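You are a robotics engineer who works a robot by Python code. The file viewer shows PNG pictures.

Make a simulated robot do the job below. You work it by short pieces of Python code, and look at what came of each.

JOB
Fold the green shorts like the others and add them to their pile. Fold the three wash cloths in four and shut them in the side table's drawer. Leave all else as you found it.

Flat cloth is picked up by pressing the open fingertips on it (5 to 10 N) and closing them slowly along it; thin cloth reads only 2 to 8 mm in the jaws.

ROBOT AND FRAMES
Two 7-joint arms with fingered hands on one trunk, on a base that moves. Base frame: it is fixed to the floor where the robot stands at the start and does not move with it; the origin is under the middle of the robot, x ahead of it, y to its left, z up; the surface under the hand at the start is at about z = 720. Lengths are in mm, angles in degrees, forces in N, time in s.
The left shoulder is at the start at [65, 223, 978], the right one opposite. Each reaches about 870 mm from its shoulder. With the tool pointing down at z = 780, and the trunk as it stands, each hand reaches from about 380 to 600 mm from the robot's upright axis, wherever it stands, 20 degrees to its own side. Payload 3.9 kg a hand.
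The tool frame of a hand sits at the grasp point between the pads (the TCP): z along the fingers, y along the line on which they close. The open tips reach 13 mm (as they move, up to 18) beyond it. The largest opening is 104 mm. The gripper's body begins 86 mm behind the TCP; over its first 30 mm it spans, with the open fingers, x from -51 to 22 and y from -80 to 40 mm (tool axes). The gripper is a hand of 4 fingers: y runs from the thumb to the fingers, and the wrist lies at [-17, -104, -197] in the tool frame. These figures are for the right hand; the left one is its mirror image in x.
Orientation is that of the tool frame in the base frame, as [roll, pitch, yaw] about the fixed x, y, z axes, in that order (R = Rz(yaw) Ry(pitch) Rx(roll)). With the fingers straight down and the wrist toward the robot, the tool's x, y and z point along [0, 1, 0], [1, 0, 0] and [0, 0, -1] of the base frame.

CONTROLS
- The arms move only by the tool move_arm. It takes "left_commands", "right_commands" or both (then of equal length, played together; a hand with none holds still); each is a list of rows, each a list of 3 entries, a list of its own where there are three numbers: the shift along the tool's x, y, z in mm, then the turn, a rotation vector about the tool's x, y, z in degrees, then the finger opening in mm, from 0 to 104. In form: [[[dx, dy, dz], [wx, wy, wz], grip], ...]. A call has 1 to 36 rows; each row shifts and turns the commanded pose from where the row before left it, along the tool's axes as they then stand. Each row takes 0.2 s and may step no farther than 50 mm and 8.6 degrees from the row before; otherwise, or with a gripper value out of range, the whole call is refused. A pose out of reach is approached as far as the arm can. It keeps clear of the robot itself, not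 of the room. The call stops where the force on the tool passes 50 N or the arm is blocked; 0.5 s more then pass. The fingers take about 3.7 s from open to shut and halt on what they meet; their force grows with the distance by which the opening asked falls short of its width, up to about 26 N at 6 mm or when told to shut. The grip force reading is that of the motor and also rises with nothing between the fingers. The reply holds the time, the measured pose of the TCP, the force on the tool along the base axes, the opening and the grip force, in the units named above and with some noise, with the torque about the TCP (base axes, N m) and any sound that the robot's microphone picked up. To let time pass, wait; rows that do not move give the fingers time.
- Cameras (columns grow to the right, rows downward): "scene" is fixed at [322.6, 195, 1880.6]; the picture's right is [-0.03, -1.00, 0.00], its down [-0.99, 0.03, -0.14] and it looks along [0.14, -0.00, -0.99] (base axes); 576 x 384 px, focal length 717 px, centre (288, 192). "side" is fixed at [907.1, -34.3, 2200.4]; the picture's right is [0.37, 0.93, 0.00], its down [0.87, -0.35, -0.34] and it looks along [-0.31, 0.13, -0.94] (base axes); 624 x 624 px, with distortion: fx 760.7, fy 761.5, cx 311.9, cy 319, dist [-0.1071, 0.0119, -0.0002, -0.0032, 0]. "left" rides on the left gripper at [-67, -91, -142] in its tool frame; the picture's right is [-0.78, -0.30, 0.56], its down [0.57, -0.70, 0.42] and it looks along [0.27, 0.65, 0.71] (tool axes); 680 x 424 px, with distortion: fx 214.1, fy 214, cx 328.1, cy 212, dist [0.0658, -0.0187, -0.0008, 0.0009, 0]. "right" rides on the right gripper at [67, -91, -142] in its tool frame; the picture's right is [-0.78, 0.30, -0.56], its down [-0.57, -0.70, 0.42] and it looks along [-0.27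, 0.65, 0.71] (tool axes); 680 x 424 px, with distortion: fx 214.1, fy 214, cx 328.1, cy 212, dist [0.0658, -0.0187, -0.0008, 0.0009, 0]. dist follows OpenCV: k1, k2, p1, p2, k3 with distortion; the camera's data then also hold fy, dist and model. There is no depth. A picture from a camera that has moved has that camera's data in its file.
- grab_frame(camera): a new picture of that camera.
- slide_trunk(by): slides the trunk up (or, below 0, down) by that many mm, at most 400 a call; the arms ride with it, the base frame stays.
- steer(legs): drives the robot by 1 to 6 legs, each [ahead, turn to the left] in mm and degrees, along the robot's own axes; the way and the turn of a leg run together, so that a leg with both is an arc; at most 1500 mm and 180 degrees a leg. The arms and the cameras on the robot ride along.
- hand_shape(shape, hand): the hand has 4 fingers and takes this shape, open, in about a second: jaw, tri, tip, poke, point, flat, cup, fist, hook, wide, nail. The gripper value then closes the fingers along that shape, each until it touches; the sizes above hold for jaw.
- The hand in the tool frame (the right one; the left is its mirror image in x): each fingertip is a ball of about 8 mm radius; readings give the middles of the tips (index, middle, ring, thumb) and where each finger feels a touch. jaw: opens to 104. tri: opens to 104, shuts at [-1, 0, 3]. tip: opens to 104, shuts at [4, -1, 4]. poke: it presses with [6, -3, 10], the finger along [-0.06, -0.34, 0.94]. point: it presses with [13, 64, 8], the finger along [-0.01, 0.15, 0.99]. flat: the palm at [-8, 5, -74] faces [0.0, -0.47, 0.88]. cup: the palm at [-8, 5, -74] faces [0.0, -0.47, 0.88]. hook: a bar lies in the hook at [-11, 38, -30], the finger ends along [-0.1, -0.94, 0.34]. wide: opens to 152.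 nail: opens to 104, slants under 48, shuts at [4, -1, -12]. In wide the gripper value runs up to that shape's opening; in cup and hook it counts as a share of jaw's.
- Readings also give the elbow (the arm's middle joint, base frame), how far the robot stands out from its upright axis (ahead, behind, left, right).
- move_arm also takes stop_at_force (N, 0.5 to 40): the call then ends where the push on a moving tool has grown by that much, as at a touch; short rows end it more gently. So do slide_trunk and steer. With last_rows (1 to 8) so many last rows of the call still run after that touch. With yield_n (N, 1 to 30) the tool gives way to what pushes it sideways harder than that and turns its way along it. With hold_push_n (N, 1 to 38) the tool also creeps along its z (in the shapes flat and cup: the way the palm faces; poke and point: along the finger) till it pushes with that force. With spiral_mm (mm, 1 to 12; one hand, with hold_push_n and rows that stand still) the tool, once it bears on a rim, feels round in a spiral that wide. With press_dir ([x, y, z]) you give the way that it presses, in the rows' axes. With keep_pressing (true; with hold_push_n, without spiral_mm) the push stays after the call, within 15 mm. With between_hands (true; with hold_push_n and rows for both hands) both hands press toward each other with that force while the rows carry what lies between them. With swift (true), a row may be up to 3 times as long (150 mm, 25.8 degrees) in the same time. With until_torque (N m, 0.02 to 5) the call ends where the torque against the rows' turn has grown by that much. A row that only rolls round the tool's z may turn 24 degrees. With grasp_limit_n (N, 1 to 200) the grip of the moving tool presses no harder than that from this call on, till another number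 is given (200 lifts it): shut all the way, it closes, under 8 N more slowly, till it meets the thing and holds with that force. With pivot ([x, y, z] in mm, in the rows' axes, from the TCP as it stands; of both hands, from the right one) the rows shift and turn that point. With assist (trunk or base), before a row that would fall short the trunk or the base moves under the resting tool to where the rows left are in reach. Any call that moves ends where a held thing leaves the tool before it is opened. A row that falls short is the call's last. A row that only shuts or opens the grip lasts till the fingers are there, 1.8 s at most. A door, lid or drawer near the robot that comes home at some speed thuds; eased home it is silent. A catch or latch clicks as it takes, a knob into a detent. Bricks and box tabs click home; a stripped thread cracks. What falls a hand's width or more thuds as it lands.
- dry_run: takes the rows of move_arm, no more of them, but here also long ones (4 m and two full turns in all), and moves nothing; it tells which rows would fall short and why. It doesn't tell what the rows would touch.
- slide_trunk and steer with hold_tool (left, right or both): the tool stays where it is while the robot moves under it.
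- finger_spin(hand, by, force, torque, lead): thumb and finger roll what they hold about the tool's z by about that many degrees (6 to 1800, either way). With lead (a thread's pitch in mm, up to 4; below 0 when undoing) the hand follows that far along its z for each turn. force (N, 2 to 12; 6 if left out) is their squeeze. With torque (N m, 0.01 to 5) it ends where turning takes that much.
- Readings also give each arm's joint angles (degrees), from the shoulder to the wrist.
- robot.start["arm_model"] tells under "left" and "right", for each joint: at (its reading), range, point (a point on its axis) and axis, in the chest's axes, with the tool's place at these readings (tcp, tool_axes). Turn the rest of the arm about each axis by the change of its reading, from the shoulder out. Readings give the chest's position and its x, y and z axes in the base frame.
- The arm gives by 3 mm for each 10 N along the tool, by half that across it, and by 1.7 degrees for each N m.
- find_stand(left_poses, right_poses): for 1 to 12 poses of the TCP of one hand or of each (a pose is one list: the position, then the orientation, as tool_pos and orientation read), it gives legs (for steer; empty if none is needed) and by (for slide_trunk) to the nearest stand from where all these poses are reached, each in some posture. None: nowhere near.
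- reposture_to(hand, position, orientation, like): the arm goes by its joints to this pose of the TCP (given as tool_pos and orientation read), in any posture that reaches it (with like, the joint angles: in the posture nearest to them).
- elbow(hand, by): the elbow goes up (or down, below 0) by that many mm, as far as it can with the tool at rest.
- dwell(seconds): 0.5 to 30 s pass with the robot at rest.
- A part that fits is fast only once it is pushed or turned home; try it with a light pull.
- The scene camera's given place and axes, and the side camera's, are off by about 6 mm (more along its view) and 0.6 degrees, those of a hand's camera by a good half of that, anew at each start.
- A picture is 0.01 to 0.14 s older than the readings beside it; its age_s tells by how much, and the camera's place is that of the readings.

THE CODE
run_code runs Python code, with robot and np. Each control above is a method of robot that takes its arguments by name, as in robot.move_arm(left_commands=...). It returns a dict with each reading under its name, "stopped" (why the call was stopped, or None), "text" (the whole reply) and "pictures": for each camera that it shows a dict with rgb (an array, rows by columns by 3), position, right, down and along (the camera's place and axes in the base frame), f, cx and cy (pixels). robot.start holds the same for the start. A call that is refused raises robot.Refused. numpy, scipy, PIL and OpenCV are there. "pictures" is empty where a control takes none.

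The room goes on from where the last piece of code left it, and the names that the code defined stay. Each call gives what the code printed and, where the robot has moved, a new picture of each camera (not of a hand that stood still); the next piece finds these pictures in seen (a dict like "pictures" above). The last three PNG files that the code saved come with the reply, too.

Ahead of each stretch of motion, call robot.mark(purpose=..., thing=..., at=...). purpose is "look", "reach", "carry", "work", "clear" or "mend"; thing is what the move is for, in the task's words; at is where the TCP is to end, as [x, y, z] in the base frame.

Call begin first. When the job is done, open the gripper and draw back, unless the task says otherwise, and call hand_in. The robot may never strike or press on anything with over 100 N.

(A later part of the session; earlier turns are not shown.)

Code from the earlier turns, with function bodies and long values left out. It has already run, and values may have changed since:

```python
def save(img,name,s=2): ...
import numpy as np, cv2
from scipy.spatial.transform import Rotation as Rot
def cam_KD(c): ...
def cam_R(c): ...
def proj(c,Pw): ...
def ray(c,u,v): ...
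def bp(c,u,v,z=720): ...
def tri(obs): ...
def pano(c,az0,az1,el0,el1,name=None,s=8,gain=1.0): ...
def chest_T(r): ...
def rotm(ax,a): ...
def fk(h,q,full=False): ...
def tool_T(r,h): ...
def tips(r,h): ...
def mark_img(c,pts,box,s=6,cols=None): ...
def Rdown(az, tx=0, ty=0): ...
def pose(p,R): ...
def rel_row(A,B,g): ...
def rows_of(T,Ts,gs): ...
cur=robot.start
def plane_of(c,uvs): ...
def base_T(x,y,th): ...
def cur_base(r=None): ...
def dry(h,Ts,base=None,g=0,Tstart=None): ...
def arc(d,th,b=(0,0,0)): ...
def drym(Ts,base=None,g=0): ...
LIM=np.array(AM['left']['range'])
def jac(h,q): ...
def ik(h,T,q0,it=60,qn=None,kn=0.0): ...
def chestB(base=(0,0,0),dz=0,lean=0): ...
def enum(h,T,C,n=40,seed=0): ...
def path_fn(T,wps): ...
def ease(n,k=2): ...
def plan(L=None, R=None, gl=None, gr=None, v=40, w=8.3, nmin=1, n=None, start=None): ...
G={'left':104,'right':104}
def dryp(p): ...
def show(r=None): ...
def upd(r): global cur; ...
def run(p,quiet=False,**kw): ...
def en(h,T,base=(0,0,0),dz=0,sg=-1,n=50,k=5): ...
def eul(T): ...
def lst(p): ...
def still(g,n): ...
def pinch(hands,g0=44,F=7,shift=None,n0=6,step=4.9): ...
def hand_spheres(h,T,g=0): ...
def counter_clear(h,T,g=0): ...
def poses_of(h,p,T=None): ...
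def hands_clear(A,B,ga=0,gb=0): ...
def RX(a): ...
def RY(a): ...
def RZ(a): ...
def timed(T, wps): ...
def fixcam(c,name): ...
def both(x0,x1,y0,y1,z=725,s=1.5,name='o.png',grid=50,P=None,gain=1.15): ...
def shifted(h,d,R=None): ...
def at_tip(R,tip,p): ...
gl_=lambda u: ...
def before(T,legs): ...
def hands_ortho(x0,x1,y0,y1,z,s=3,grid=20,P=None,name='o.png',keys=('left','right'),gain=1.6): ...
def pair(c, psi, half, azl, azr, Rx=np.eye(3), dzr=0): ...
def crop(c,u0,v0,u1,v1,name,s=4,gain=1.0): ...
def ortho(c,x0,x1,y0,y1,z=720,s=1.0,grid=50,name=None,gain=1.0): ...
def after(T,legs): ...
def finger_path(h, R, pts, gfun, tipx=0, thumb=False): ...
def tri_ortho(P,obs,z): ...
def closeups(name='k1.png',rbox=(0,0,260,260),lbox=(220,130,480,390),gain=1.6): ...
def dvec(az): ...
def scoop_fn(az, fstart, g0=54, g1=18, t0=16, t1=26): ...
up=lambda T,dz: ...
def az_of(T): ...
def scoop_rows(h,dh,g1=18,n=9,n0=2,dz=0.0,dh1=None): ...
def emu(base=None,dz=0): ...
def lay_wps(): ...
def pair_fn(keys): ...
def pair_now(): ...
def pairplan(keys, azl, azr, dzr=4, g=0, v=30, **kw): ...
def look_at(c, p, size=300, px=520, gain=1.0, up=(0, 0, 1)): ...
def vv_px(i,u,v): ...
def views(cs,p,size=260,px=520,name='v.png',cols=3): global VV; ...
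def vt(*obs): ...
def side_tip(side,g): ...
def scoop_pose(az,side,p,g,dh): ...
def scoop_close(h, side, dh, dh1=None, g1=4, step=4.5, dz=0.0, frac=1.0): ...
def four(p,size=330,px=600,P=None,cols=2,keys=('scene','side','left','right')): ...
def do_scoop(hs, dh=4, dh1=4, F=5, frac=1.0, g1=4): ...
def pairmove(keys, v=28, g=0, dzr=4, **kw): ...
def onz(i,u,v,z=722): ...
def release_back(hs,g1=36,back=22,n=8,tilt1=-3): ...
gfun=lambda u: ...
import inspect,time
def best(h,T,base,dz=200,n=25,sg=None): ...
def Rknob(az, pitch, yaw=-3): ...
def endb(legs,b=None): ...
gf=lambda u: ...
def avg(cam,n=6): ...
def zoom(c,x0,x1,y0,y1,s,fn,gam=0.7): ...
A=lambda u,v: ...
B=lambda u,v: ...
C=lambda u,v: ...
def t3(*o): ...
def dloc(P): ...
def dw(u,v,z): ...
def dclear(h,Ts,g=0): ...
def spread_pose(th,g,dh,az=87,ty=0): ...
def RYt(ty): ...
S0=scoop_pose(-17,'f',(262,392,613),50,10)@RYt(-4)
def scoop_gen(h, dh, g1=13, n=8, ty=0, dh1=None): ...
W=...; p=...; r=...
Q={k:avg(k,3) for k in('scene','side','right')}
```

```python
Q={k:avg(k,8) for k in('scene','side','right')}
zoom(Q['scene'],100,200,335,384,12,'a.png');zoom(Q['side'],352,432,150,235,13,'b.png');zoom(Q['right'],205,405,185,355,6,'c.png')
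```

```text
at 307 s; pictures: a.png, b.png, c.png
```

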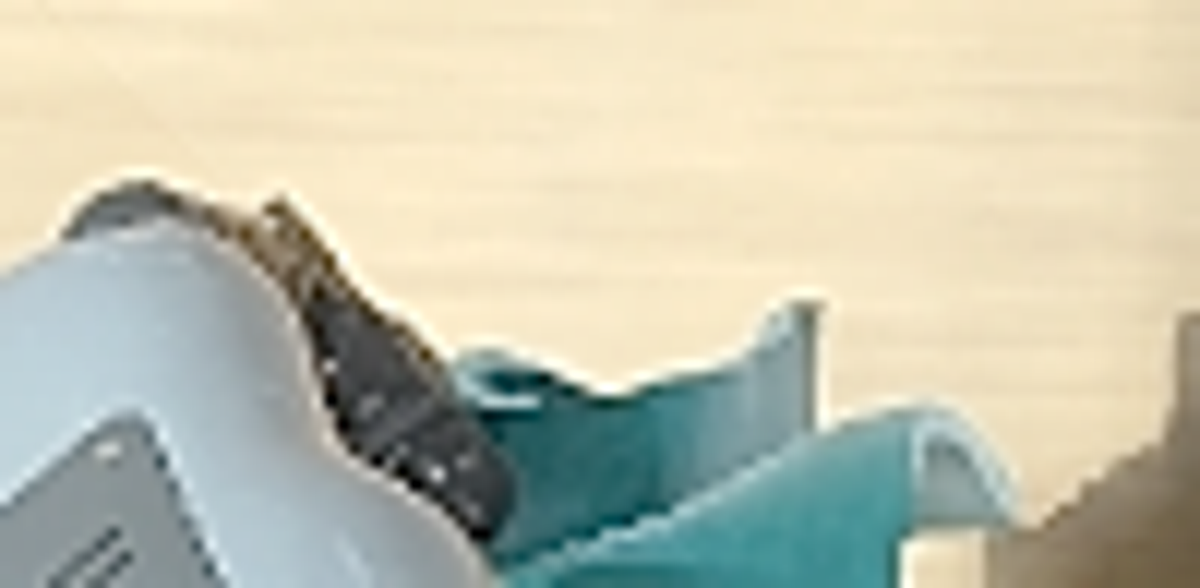

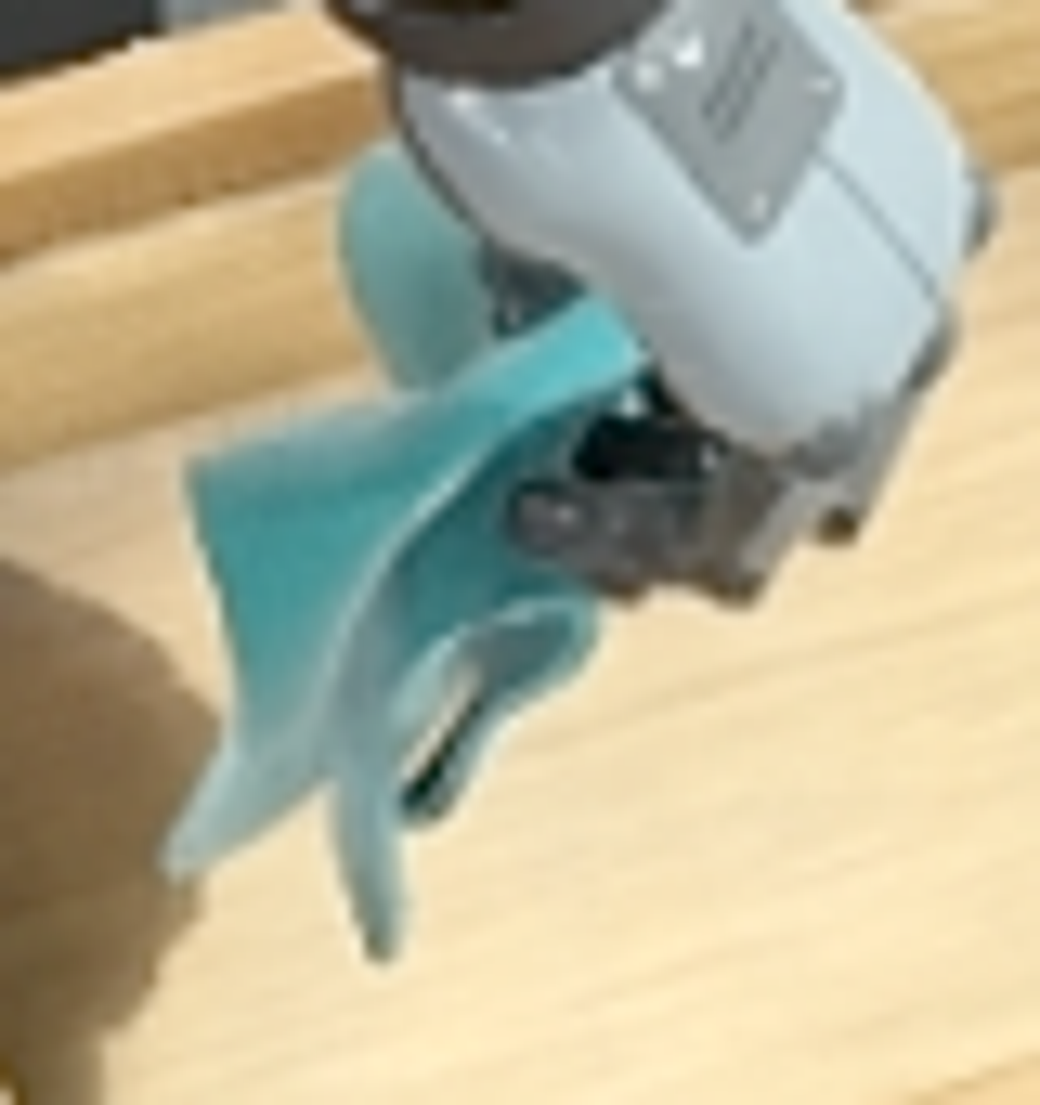

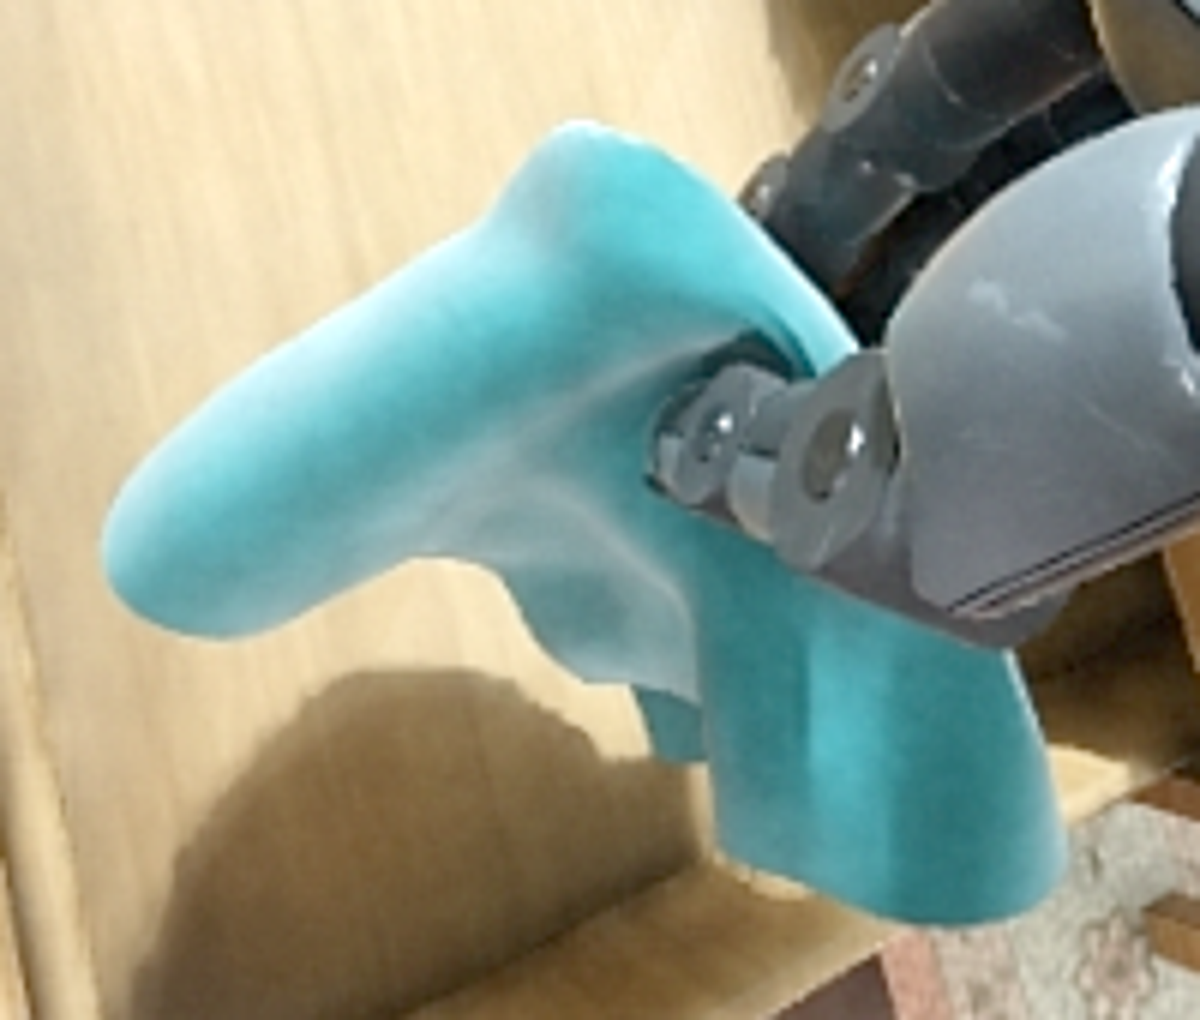

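```python
sc=fixcam(Q['scene'],'scene');sd=fixcam(Q['side'],'side');rc=Q['right']
A=lambda u,v:(sc,100+u/12-0.5,335+v/12-0.5)
B=lambda u,v:(sd,352+u/13-0.5,150+v/13-0.5)
C=lambda u,v:(rc,205+u/6-0.5,185+v/6-0.5)
T=tool_T(cur,'right');loc=lambda p:np.round((p[0]-T[:3,3])@RZ(40-90))
for nm,o in[('M2',(A(960,430),B(185,850),C(1050,880))),('pleat',(B(195,465),C(718,852))),('M1',(A(810,305),B(380,955))),('curl',(A(470,360),B(590,620))),('curl2',(A(610,400),B(420,820))),('lobe',(B(360,170),C(120,560))),('low',(B(420,820),C(655,760)))]:
    p=t3(*o);print(nm,p,loc(p))
print(tips(cur,'right'))
```

```text
M2 (array([235.3, 358.5, 741.5]), array([12. ,  9.9,  4.5])) [ 86. -25. -22.]
pleat (array([182.3, 383.2, 745.5]), array([2.8, 2.8])) [ 33. -49. -18.]
M1 (array([236.5, 400.4, 653.8]), array([1.7, 1.7])) [  55.    3. -110.]
curl (array([239.9, 426. , 762.8]), array([1., 1.])) [37. 22. -1.]
curl2 (array([224.3, 418.6, 672. ]), array([8.1, 8.1])) [ 33.   5. -92.]
lobe (array([122.3, 445.7, 709.2]), array([5., 5.])) [-53. -55. -55.]
low (array([213.7, 393.7, 679.4]), array([19.1, 19.1])) [ 45. -19. -84.]
[[203.2 453.4 755.4]
 [213.7 437.8 756.9]
 [222.2 421.  761.7]
 [187.2 436.8 764.6]]
at 307 s; pictures: none, as the robot has not moved
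```

```python
Tq=pose((231.2,402.6,620.7),Rdown(-17,7.5)@rotm([0,1,0],np.radians(-4)))
Tn=tool_T(cur,'right');M=Tq@np.linalg.inv(Tn)
cq=dict(rc)
cq['position']=M[:3,:3]@np.array(rc['position'])+M[:3,3]
for k in('right','down','along'): cq[k]=M[:3,:3]@np.array(rc[k])
for uv in[(376,400),(378,340),(372,125),(215,25),(290,75),(65,10),(330,165)]:
    q=bp(cq,*uv,602);print(uv,np.round(q),np.round(dloc(q)))
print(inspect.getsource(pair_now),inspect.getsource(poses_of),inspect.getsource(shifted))
```

```text
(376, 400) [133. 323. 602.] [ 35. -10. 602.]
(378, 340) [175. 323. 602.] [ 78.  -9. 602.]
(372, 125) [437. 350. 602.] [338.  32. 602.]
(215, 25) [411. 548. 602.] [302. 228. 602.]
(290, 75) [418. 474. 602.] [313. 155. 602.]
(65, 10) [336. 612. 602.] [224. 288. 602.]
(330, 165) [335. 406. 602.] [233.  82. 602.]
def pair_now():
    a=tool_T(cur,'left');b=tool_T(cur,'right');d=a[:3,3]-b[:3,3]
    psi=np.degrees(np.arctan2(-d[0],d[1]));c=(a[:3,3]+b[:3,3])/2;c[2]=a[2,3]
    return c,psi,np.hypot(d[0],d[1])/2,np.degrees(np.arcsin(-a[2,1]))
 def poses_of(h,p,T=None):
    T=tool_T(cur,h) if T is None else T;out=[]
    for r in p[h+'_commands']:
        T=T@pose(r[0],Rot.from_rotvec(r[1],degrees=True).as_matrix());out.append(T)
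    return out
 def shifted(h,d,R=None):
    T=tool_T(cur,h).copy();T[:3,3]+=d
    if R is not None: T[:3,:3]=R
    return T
at 307 s; pictures: none, as the robot has not moved
```

```python
B0=(-27,411,0)
def bm(h,p,az,tx=0,base=B0,n=14):
    o=best(h,pose(p,Rdown(az,tx)),base,n=n);return o.get(-1,(-1,))[:2]
for az in(40,60,80):
    print('A left',az,[bm('left',(x,y,740),az,-12) for x,y in((450,300),(450,400),(520,400))])
for az in(110,135):
    print('A right',az,[bm('right',(x,y,740),az,12) for x,y in((420,300),(450,400))])
for az in(-30,-60):
    print('right',az,[bm('right',(x,y,740),az,15) for x,y in((500,200),(520,300),(480,400))])
print('pick strip')
for psi in(-45,-60,-75,-90):
    for c in((480,330),(480,430)):
        a,b=pair((c[0],c[1],735),psi,46,-28,28)
        print(psi,c,bm('left',a[:3,3],psi-28,-10),bm('right',b[:3,3],psi+28,-10))
print('hang')
for psi in(15,30,45):
    for c in((470,290),(470,380)):
        a,b=pair((c[0],c[1],1000),psi,115,-15,15)
        print(psi,c,bm('left',a[:3,3],psi-20),bm('right',b[:3,3],psi+20))
```

```text
A left 40 [(-1,), (-1,), (-1,)]
A left 60 [(-1,), (-1,), (-1,)]
A left 80 [(-1,), (-1,), (-1,)]
A right 110 [(35, [38, 54, -62, 109, 80, -64, -57]), (47, [53, 40, -73, 97, 82, -60, -49])]
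A right 135 [(33, [34, 45, -53, 104, 79, -82, -82]), (36, [46, 31, -61, 91, 80, -79, -77])]
right -30 [(38, [25, 52, -53, 106, 30, -76, 86]), (-1,), (-1,)]
right -60 [(-1,), (-1,), (-1,)]
pick strip
-45 (480, 330) (46, [68, 36, -101, 90, 70, -10, 4]) (31, [18, 45, -69, 113, -16, -78, 99])
-45 (480, 430) (48, [69, 50, -99, 96, 105, -12, -34]) (-1,)
-60 (480, 330) (53, [63, 30, -83, 77, 110, -32, -52]) (21, [23, 38, -73, 109, -12, -94, 110])
-60 (480, 430) (60, [43, 39, -59, 84, 96, -48, -57]) (-1,)
-75 (480, 330) (39, [53, 16, -57, 60, 97, -60, -71]) (-1,)
-75 (480, 430) (48, [45, 28, -50, 70, 96, -67, -74]) (-1,)
-90 (480, 330) (-1,) (-1,)
-90 (480, 430) (34, [51, 17, -45, 53, 94, -81, -90]) (-1,)
hang
15 (470, 290) (-1,) (18, [16, 50, -1, 126, 64, -86, 4])
15 (470, 380) (-1,) (15, [23, 28, -9, 128, 43, -100, 7])
30 (470, 290) (-1,) (-1,)
30 (470, 380) (-1,) (0, [140, 59, -147, 113, 164, -16, -39])
45 (470, 290) (-1,) (33, [98, 83, -100, 104, 131, -45, -41])
45 (470, 380) (-1,) (8, [125, 63, -129, 103, 156, -30, -47])
at 307 s; pictures: none, as the robot has not moved
```

```python
from scipy.optimize import minimize
SEEDS=np.array([[20,50,-50,110,40,-60,0],[45,60,-70,100,90,-60,-60],[10,20,-40,100,-10,-70,80],[60,40,-100,90,70,-10,0],[30,30,-20,100,10,-80,40],[50,85,-70,120,70,-30,0],[30,10,-70,80,-20,-70,110]],float)
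def mik(h,T,base=B0,dz=200,seeds=None):
    Tc=np.linalg.inv(chestB(base,dz,0))@T;bestm=None
    for q0 in (SEEDS if seeds is None else seeds):
        q,e,pts=ik(h,Tc,q0,it=40)
        if e>1: continue
        def con(x):
            P,R,J,pts=jac(h,x[:7]);return np.r_[Tc[:3,3]-P,200*Rot.from_matrix(Tc[:3,:3]@R.T).as_rotvec()]/10
        def cj(x):
            J=jac(h,x[:7])[2];return np.c_[-J*np.pi/180/10,np.zeros(6)]
        Aq=np.r_[np.c_[np.eye(7),-np.ones(7)],np.c_[-np.eye(7),-np.ones(7)]];bq=np.r_[-LIM[:,0],LIM[:,1]]
        o=minimize(lambda x:-x[7],np.r_[q,0],jac=lambda x:np.r_[np.zeros(7),-1.],constraints=[{'type':'eq','fun':con,'jac':cj},{'type':'ineq','fun':lambda x:Aq@x+bq,'jac':lambda x:Aq}],method='SLSQP',options={'maxiter':25})
        if np.abs(con(o.x)).max()<0.1 and o.x[5]<15 and (bestm is None or o.x[7]>bestm[0]): bestm=(o.x[7],o.x[:7])
        if bestm is not None and bestm[0]>15: break
    return (-99,) if bestm is None else (round(bestm[0]),np.round(bestm[1]).astype(int).tolist())
def bm(h,p,az,tx=0,base=B0,dz=200): return mik(h,pose(p,Rdown(az,tx)),base,dz)
t0=time.time()
for az in(40,60,80):
    print('A left',az,[bm('left',(x,y,740),az,-12) for x,y in((450,300),(450,400),(520,400))])
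for az in(-30,-60):
    print('right',az,[bm('right',(x,y,740),az,15) for x,y in((500,200),(520,300),(480,400))])
print('pick strip')
for psi in(-45,-60,-75,-90):
    for c in((480,250),(480,330),(480,430)):
        a,b=pair((c[0],c[1],735),psi,46,-28,28)
        print(psi,c,bm('left',a[:3,3],psi-28,-10),bm('right',b[:3,3],psi+28,-10))
print('hang')
for psi in(15,30,45):
    for c in((500,290),(500,380),(500,450)):
        a,b=pair((c[0],c[1],1000),psi,115,-15,15)
        print(psi,c,bm('left',a[:3,3],psi-30),bm('right',b[:3,3],psi+20))
print(time.time()-t0)
```

```text
A left 40 [(12, [32, -11, -71, 63, -18, -103, 113]), (19, [11, -4, -55, 80, -42, -96, 96]), (21, [26, -2, -56, 70, -28, -94, 100])]
A left 60 [(4, [44, -19, -74, 47, 3, -111, 133]), (9, [16, -14, -49, 67, -43, -106, 109]), (11, [33, -12, -51, 54, -25, -104, 115])]
A left 80 [(-99,), (1, [24, -22, -40, 52, -38, -114, 125]), (6, [48, -17, -54, 34, -2, -109, 135])]
right -30 [(38, [28, 52, -57, 106, 30, -77, 89]), (43, [58, 47, -88, 101, 43, -72, 110]), (21, [16, -2, -39, 88, -12, -94, 72])]
right -60 [(38, [54, 58, -86, 106, 47, -77, 131]), (18, [17, -5, -21, 82, -20, -97, 84]), (26, [62, 29, -89, 95, 52, -89, 146])]
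pick strip
-45 (480, 250) (49, [65, 26, -94, 82, 66, -16, 5]) (33, [-17, 10, -27, 111, -32, -58, 50])
-45 (480, 330) (54, [38, 31, -60, 90, 66, -39, -24]) (37, [-8, 14, -41, 107, -36, -68, 66])
-45 (480, 430) (50, [19, 27, -32, 94, 64, -59, -45]) (35, [7, 12, -57, 97, -34, -80, 80])
-60 (480, 250) (43, [66, 20, -85, 68, 111, -30, -50]) (36, [-12, 13, -35, 108, -39, -73, 72])
-60 (480, 330) (55, [60, 32, -80, 78, 109, -34, -54]) (33, [-4, 10, -45, 101, -41, -82, 80])
-60 (480, 430) (60, [38, 37, -50, 84, 92, -54, -60]) (25, [6, 2, -55, 89, -41, -90, 89])
-75 (480, 250) (30, [67, 7, -77, 44, 122, -51, -78]) (30, [-8, 7, -36, 102, -45, -85, 83])
-75 (480, 330) (45, [62, 22, -75, 61, 119, -51, -76]) (24, [-2, 1, -44, 93, -48, -91, 89])
-75 (480, 430) (54, [51, 34, -61, 70, 110, -61, -79]) (16, [9, -7, -53, 79, -44, -99, 99])
-90 (480, 250) (-99,) (21, [-4, -2, -34, 94, -51, -94, 92])
-90 (480, 330) (29, [67, 6, -69, 32, 119, -71, -96]) (15, [2, -8, -41, 84, -51, -100, 99])
-90 (480, 430) (44, [61, 25, -69, 52, 120, -71, -96]) (8, [14, -15, -49, 67, -42, -107, 111])
hang
15 (500, 290) (16, [49, 35, -50, 128, 33, -99, 63]) (24, [23, 43, -4, 120, 57, -91, 2])
15 (500, 380) (11, [30, 30, -31, 133, 25, -104, 41]) (22, [30, 36, -16, 122, 48, -93, 12])
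15 (500, 450) (9, [21, 25, -17, 135, 25, -106, 26]) (24, [37, 33, -27, 120, 43, -91, 21])
30 (500, 290) (13, [66, 41, -65, 131, 41, -102, 93]) (34, [33, 54, -14, 110, 75, -81, -10])
30 (500, 380) (6, [38, 40, -44, 138, 27, -109, 70]) (32, [38, 44, -22, 112, 65, -83, 0])
30 (500, 450) (3, [22, 32, -27, 141, 18, -112, 49]) (33, [45, 39, -30, 111, 60, -82, 7])
45 (500, 290) (13, [88, 40, -81, 131, 58, -102, 122]) (45, [51, 65, -37, 99, 98, -70, -27])
45 (500, 380) (3, [60, 49, -62, 141, 42, -112, 105]) (43, [53, 53, -37, 101, 85, -72, -16])
45 (500, 450) (-99,) (44, [58, 46, -43, 100, 80, -71, -8])
1.527054786682129
at 307 s; pictures: none, as the robot has not moved
```

```python
TL=tool_T(cur,'left');TR=tool_T(cur,'right');f=dvec(-55)
E1=np.array([572,205,739.])
fr=timed(TR,[(0.13,pose((232,432,838),Rdown(28,15))),(0.30,pose((345,410,872),Rdown(-5,15))),(0.50,pose(E1-f*185+[0,0,140],Rdown(-42,16))),(0.62,pose(E1-f*135+[0,0,105],Rdown(-53,18))),(1,pose(E1+[0,0,4],Rdown(-55,22)))])
fl=timed(TL,[(0.25,TL),(0.45,pose((44,524,720),Rknob(-90,66))),(0.68,pose((170,545,790),Rknob(-65,35))),(1,pose((370,500,840),Rdown(-15,0)))])
p=plan(fl,fr,gl=44,gr=0,v=36)
print(dryp(p))
PL=poses_of('left',p);PR=poses_of('right',p)
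print(min(hands_clear(a,b,44,5) for a,b in zip(PL,PR)),dclear('left',PL,44),dclear('right',PR,5))
print([round(np.linalg.norm(r[0])) for r in p['right_commands']])
```

```text
(26, 'left hand would fall short: row 16, 17, 18, 19, 20, 21, 22, 23, 24, 25, 26 (row 16: joint 1, 4 at its end (1 is at the shoulder); short by 22.0 mm and 5.0 degrees; another posture of the arm reaches the last pose; with assist the robot looks for a place from which the rows are in reach)')
167.44664168215076 {'top': 94, 'rwall': 151, 'lwall': 157, 'front': 28, 'panel': 10} {'top': 2, 'rwall': 122, 'lwall': 254, 'front': 133, 'panel': 119}
[13, 23, 26, 22, 24, 30, 32, 30, 28, 30, 30, 27, 21, 19, 23, 22, 19, 19, 19, 19, 18, 18, 17, 17, 13, 7]
at 307 s; pictures: scene, side
```

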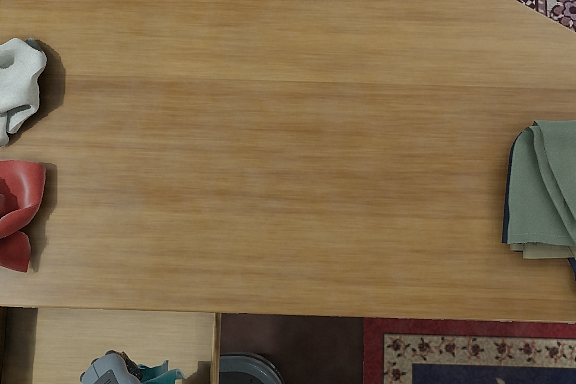

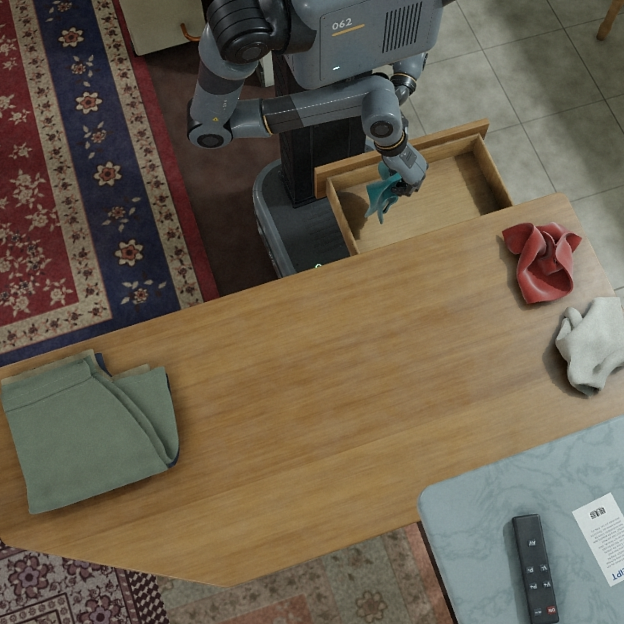

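```python
fl=timed(TL,[(0.2,TL),(0.38,pose((46,526,718),Rknob(-90,72))),(0.54,pose((160,545,748),Rknob(-90,62))),(0.72,pose((280,550,790),Rknob(-78,40))),(1,pose((400,520,835),Rdown(-28,0)))])
p=plan(fl,fr,gl=44,gr=0,v=40)
print(dryp(p))
PL=poses_of('left',p);PR=poses_of('right',p)
print(min(hands_clear(a,b,44,5) for a,b in zip(PL,PR)),dclear('left',PL,44),dclear('right',PR,5))
print([np.round(T[:3,3]).astype(int).tolist() for T in PR[::2]])
```

```text
(30, 'every row is in reach')
166.01891386181822 {'top': 65, 'rwall': 151, 'lwall': 130, 'front': 28, 'panel': 10} {'top': 2, 'rwall': 122, 'lwall': 253, 'front': 131, 'panel': 117}
[[201, 440, 775], [215, 436, 816], [240, 430, 844], [286, 422, 861], [338, 412, 871], [385, 397, 875], [432, 378, 878], [466, 357, 879], [484, 333, 862], [499, 309, 838], [514, 287, 819], [529, 266, 800], [544, 245, 781], [557, 226, 763], [569, 209, 747]]
at 307 s; pictures: scene, side
```

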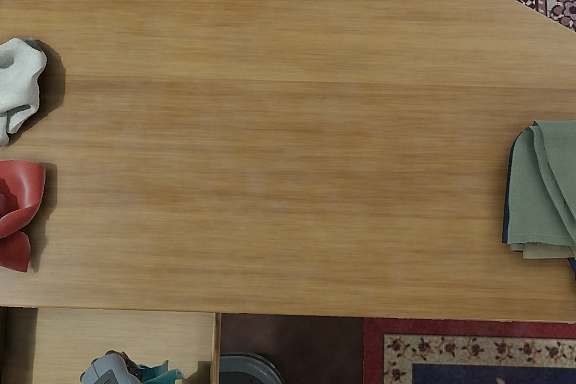

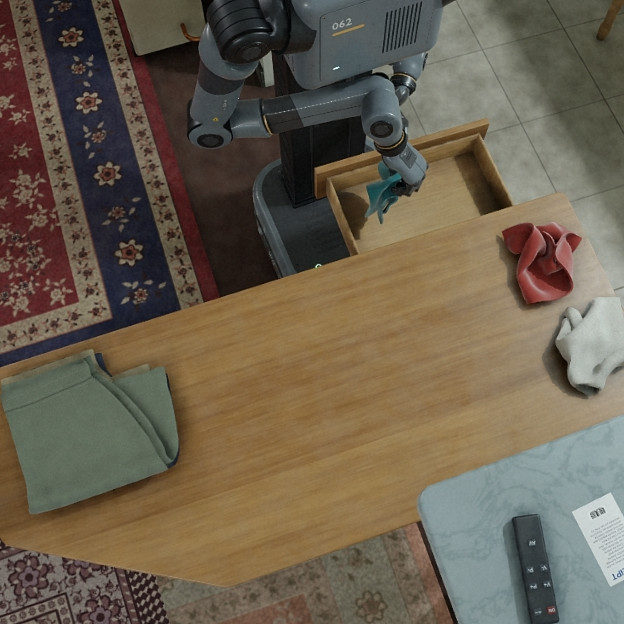

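```python
fl=timed(TL,[(0.24,TL),(0.41,pose((46,526,718),Rknob(-90,72))),(0.56,pose((160,545,748),Rknob(-90,62))),(0.73,pose((280,550,790),Rknob(-78,40))),(1,pose((400,520,835),Rdown(-28,0)))])
p=plan(fl,fr,gl=44,gr=0,v=40)
n,t=dryp(p);print(n,t)
if 'every' in t:
    robot.mark(purpose='mend',thing='teal wash cloth',at=lst(E1))
    r=run(p)
    if not r['stopped']:
        T=tool_T(cur,'right');d=dvec(-55);f0=T[:3,3]+T[:3,:3]@np.array([0,9,3.7])
        gf=lambda u:min(34,10+24*u/0.45)
        fq=finger_path('right',lambda u:Rdown(-55+25*max(0,u-0.55)/0.45,22-17*min(1,u)),[(0,f0),(0.25,f0+d*8+[0,0,-1]),(0.55,f0+d*38+[0,0,8]),(1,f0+d*60+[-25,-15,85])],gf)
        p=plan(None,fq,gr=gf,n=10);n,t=dryp(p);print(n,t)
        if 'every' in t: r=run(p)
P22=four((500,255,730),size=280,px=600)
```

```text
31 every row is in reach
t 317.2 stopped None base [-26.8, 411.3, -0.2] chest z 1181.8
l [398.6, 520.2, 834.3] az -28 z [-0.0, -0.0, -1.0] F [-0.2, -0.1, -0.2] open 43.5 gf 0.0 q [-11, 14, -27, 134, 8, -80, 3] el [9, 691, 898]
r [572.4, 206.2, 744.3] az -55 z [-0.22, 0.3, -0.93] F [-1.3, 2.6, 6.9] open 2.2 gf 26.4 q [87, 44, -123, 87, 82, -48, 121] el [329, 79, 1205]
   left joints allow a turn about the tool's z of : [240.0, -50.0]
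   right joints allow a turn about the tool's z of : [60.0, -130.0]
10 every row is in reach
t 319.7 stopped None base [-26.8, 411.3, -0.3] chest z 1182.0
l [399.3, 520.3, 833.5] az -28 z [-0.0, -0.0, -1.0] F [-0.1, 0.1, 0.0] open 43.5 gf 0.1 q [-11, 14, -27, 134, 7, -80, 2] el [9, 691, 899]
r [564.7, 148.4, 825.8] az -30 z [-0.07, 0.04, -1.0] F [0.4, 0.3, -0.5] open 33.3 gf 0.2 q [90, 66, -123, 109, 46, -51, 116] el [271, -3, 1246]
   right joints allow a turn about the tool's z of : [110.0, -160.0]
at 320 s; pictures: scene, right, left, side, v.png
```

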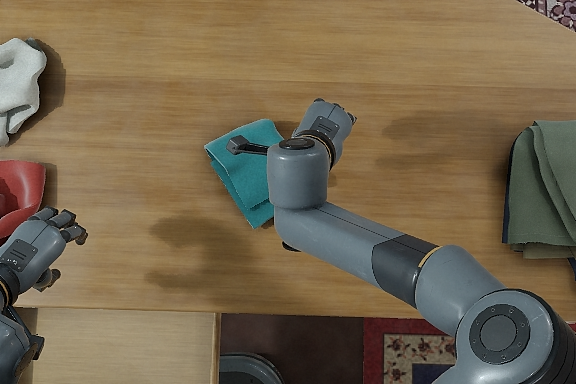

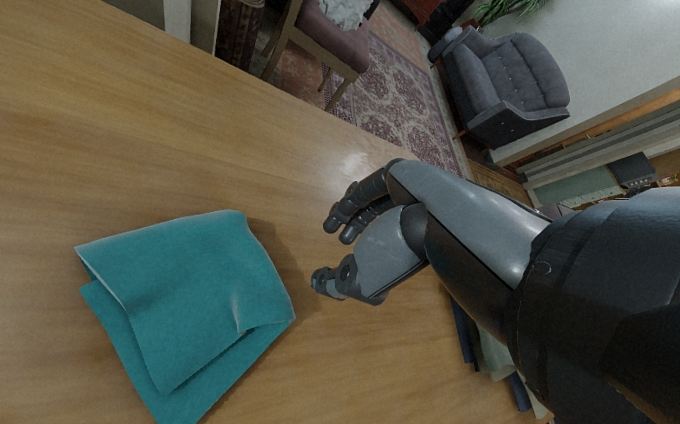

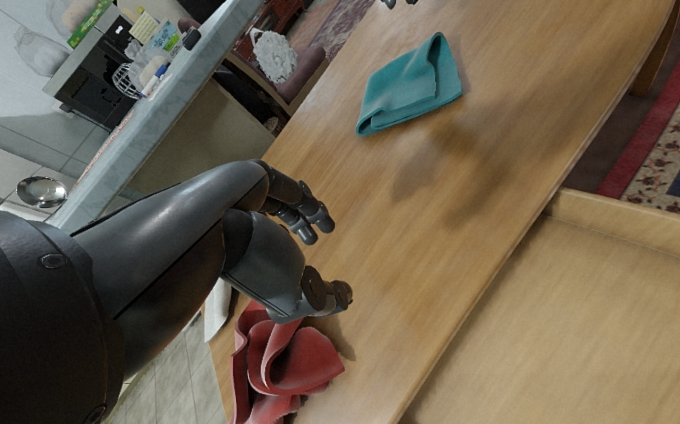

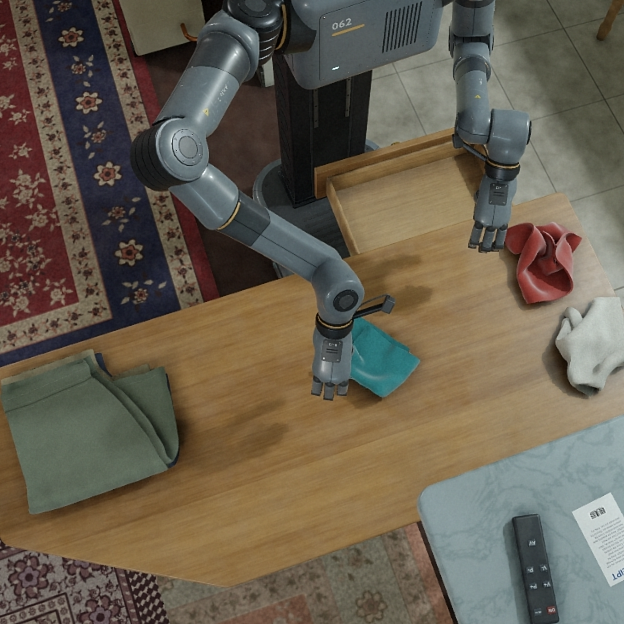

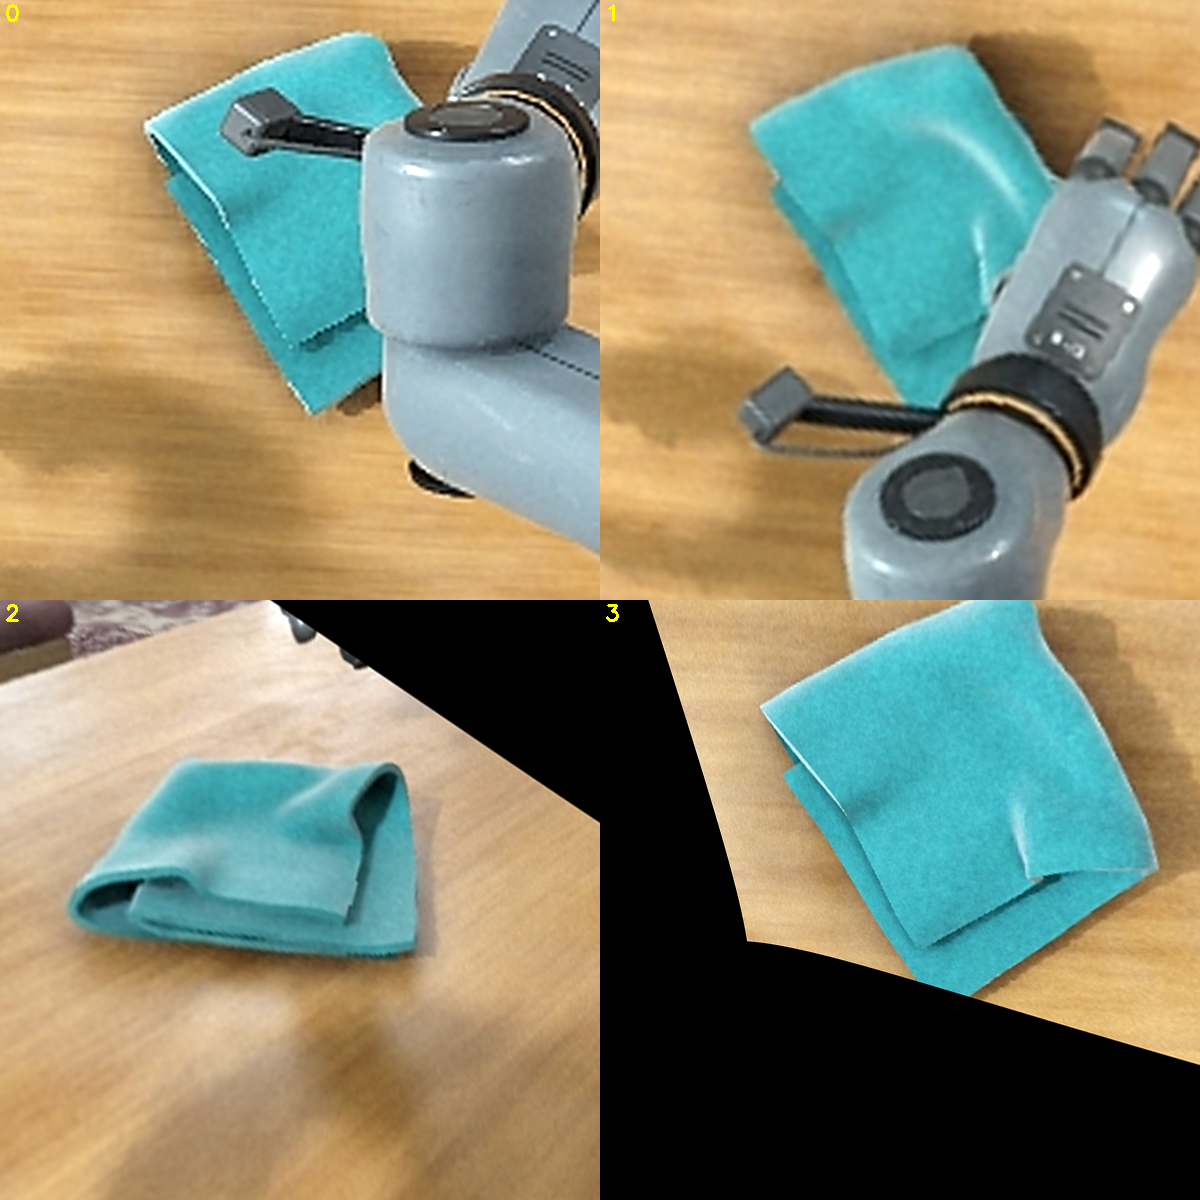

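```python
Q={k:avg(k,8) for k in('scene','side','left','right')}
zoom(Q['left'],345,480,20,145,9,'a.png',0.8);zoom(Q['right'],65,310,195,424,4.6,'b.png',0.8);zoom(Q['scene'],195,290,110,235,8,'c.png',0.8)
```

```text
at 320 s; pictures: a.png, b.png, c.png
```

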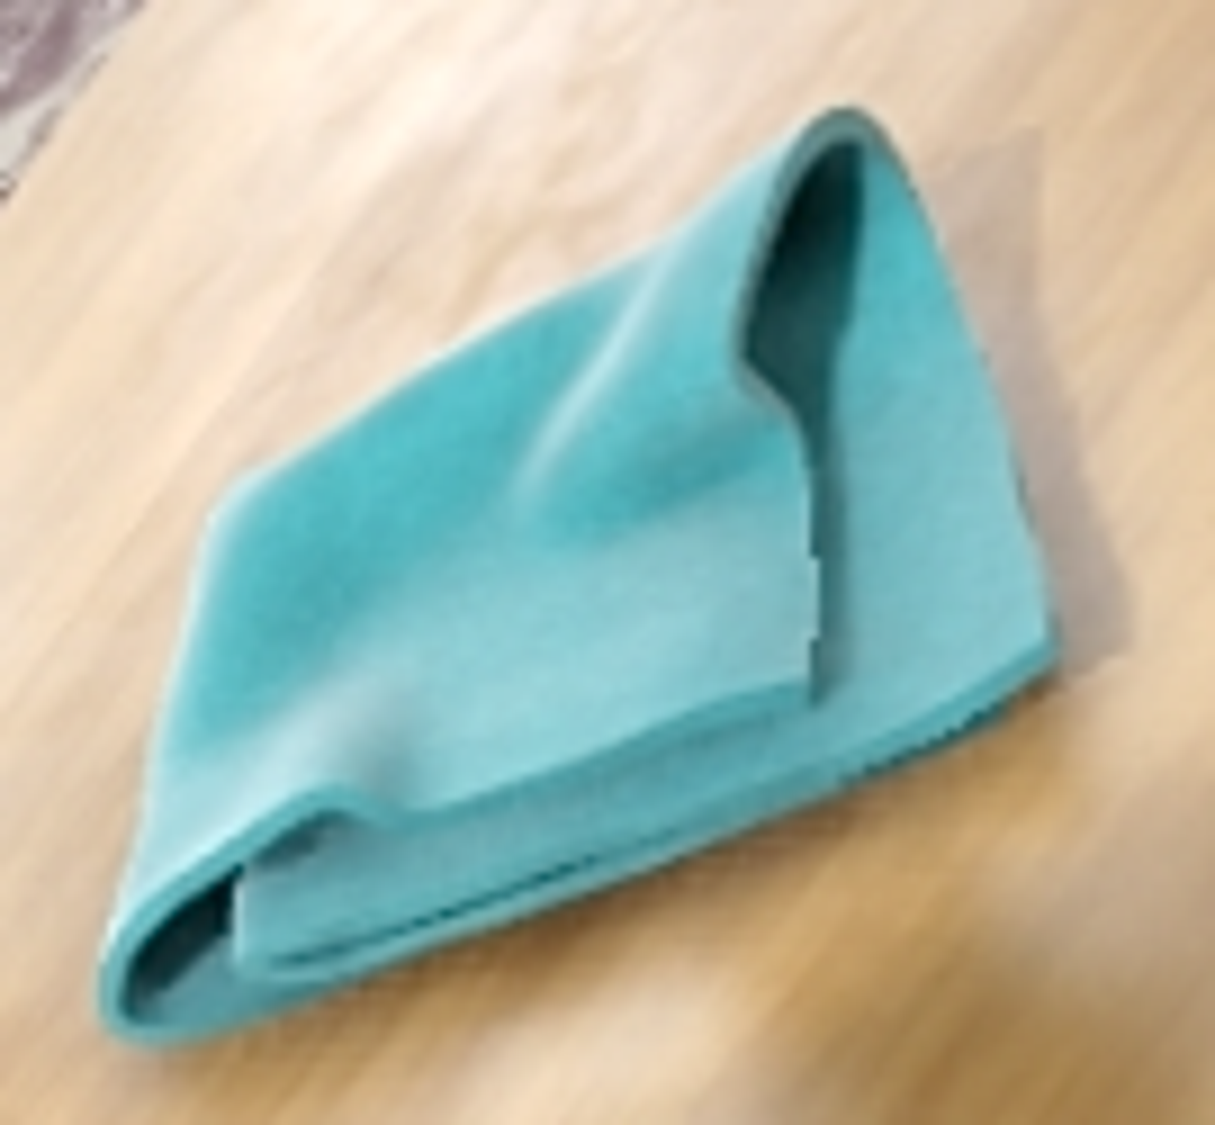

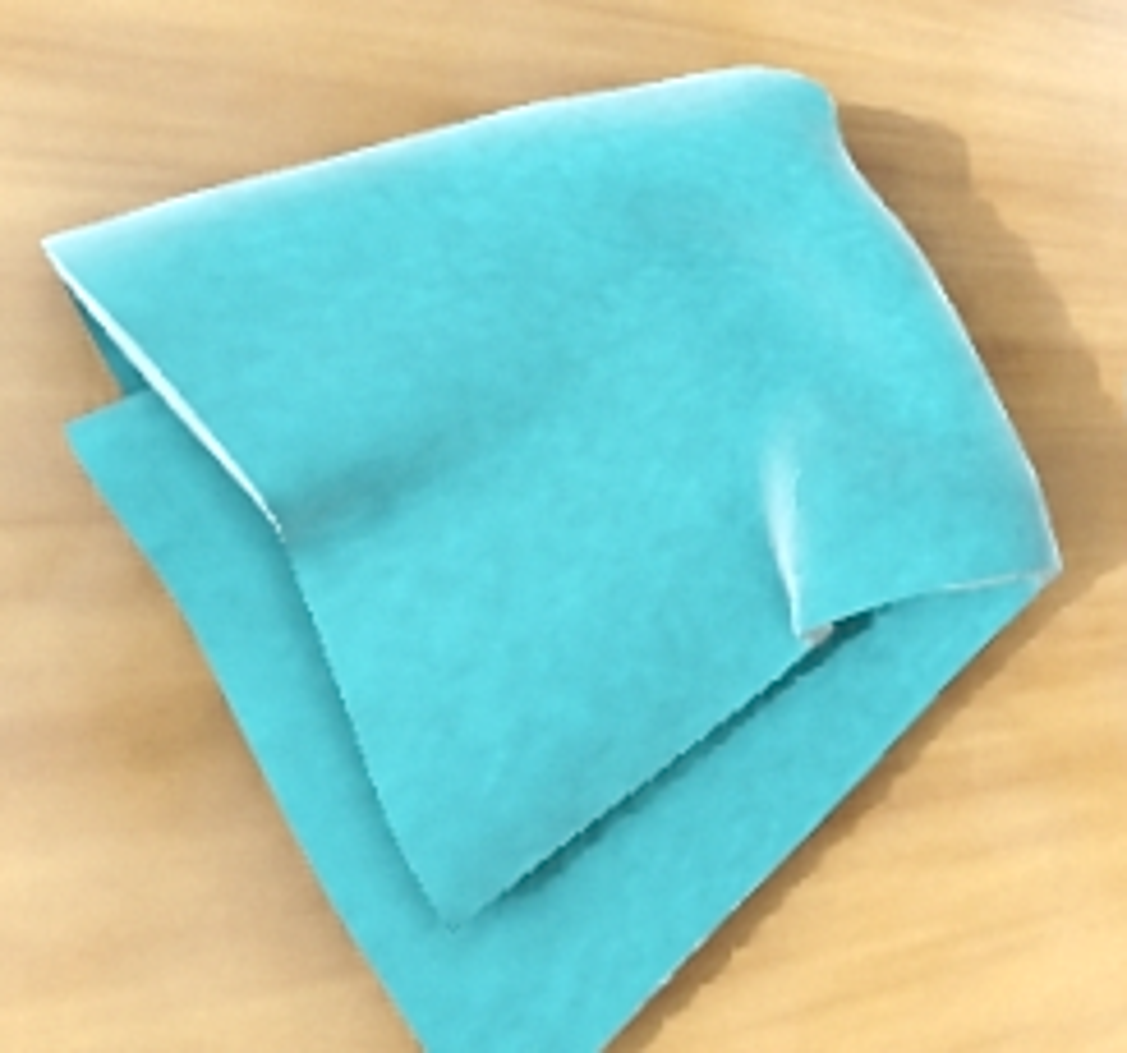

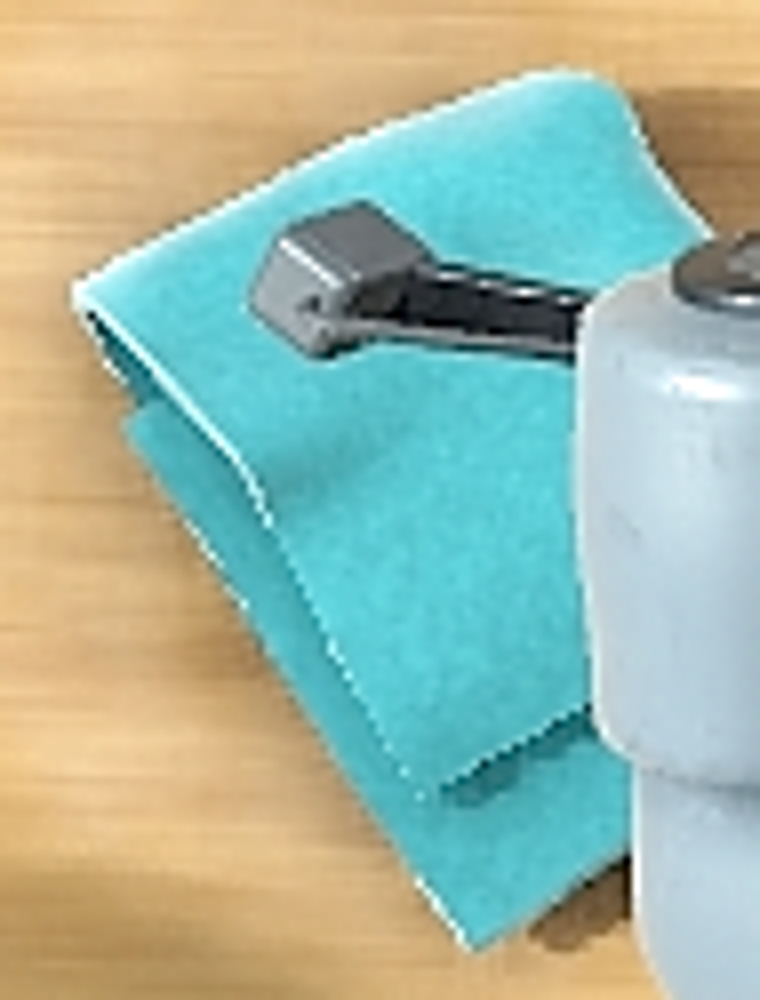

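```python
sc=fixcam(Q['scene'],'scene');sd=fixcam(Q['side'],'side');rc=Q['right'];lc=Q['left']
A=lambda u,v:(lc,345+u/9-0.5,20+v/9-0.5)
B=lambda u,v:(rc,65+u/4.6-0.5,195+v/4.6-0.5)
C=lambda u,v:(sc,195+u/8-0.5,110+v/8-0.5)
print('A',t3(A(808,682),B(455,928),C(428,802)),t3(A(808,682),C(428,802)),bp(*B(455,928),738))
print('B',t3(A(1050,632),C(472,950)))
print('pleat',t3(A(738,355),B(803,638)),'M2',t3(A(850,108),B(1060,570)),'arch',t3(A(325,785),B(280,530),C(245,470)))
print('A edges in right cam',bp(*B(600,812),738),bp(*B(370,800),738))
```

```text
A (array([476.6, 251.8, 730.5]), array([0.7, 6.1, 6.2])) (array([474.8, 256.7, 734.3]), array([2., 2.])) [478.4 245.6 738. ]
B (array([443.9, 248.3, 733.2]), array([2.9, 2.9]))
pleat (array([512.2, 199.8, 748.4]), array([1.3, 1.3])) M2 (array([518.2, 150. , 752.3]), array([2.7, 2.7])) arch (array([541.7, 285.8, 745.5]), array([1.9, 8.6, 7. ]))
A edges in right cam [489.4 227.7 738. ] [498.2 259.7 738. ]
at 320 s; pictures: none, as the robot has not moved
```

```python
S=scoop_pose(5,'t',(474,245,768),34,2)
p=plan(None,[pose((520,215,815),Rdown(-8,0)),S],gr=34,v=25);print(dryp(p))
robot.mark(purpose='mend',thing='teal wash cloth',at=lst(S[:3,3]))
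r=run(p)
Qn=avg('right',4)
views([Q['right'],Qn],(482,245,737),size=110,px=600,cols=2)
print(tips(cur,'right'))
```

```text
(7, 'every row is in reach')
t 322.3 stopped None base [-26.8, 411.3, -0.3] chest z 1182.4
l [399.1, 520.2, 833.7] az -28 z [-0.0, -0.0, -1.0] F [0.0, -0.1, -0.2] open 43.5 gf 0.1 q [-11, 14, -27, 134, 7, -80, 2] el [9, 691, 899]
r [500.4, 247.0, 772.7] az 5 z [0.06, 0.01, -1.0] F [0.3, -0.1, -0.7] open 33.3 gf 0.0 q [78, 63, -124, 115, 4, -45, 120] el [272, -8, 1196]
   right joints allow a turn about the tool's z of : [110.0, -360.0]
[[523.6 257.3 770.3]
 [525.9 238.  770.6]
 [528.1 216.6 774.8]
 [474.9 244.5 767.7]]
at 322 s; pictures: scene, right, side, v.png
```

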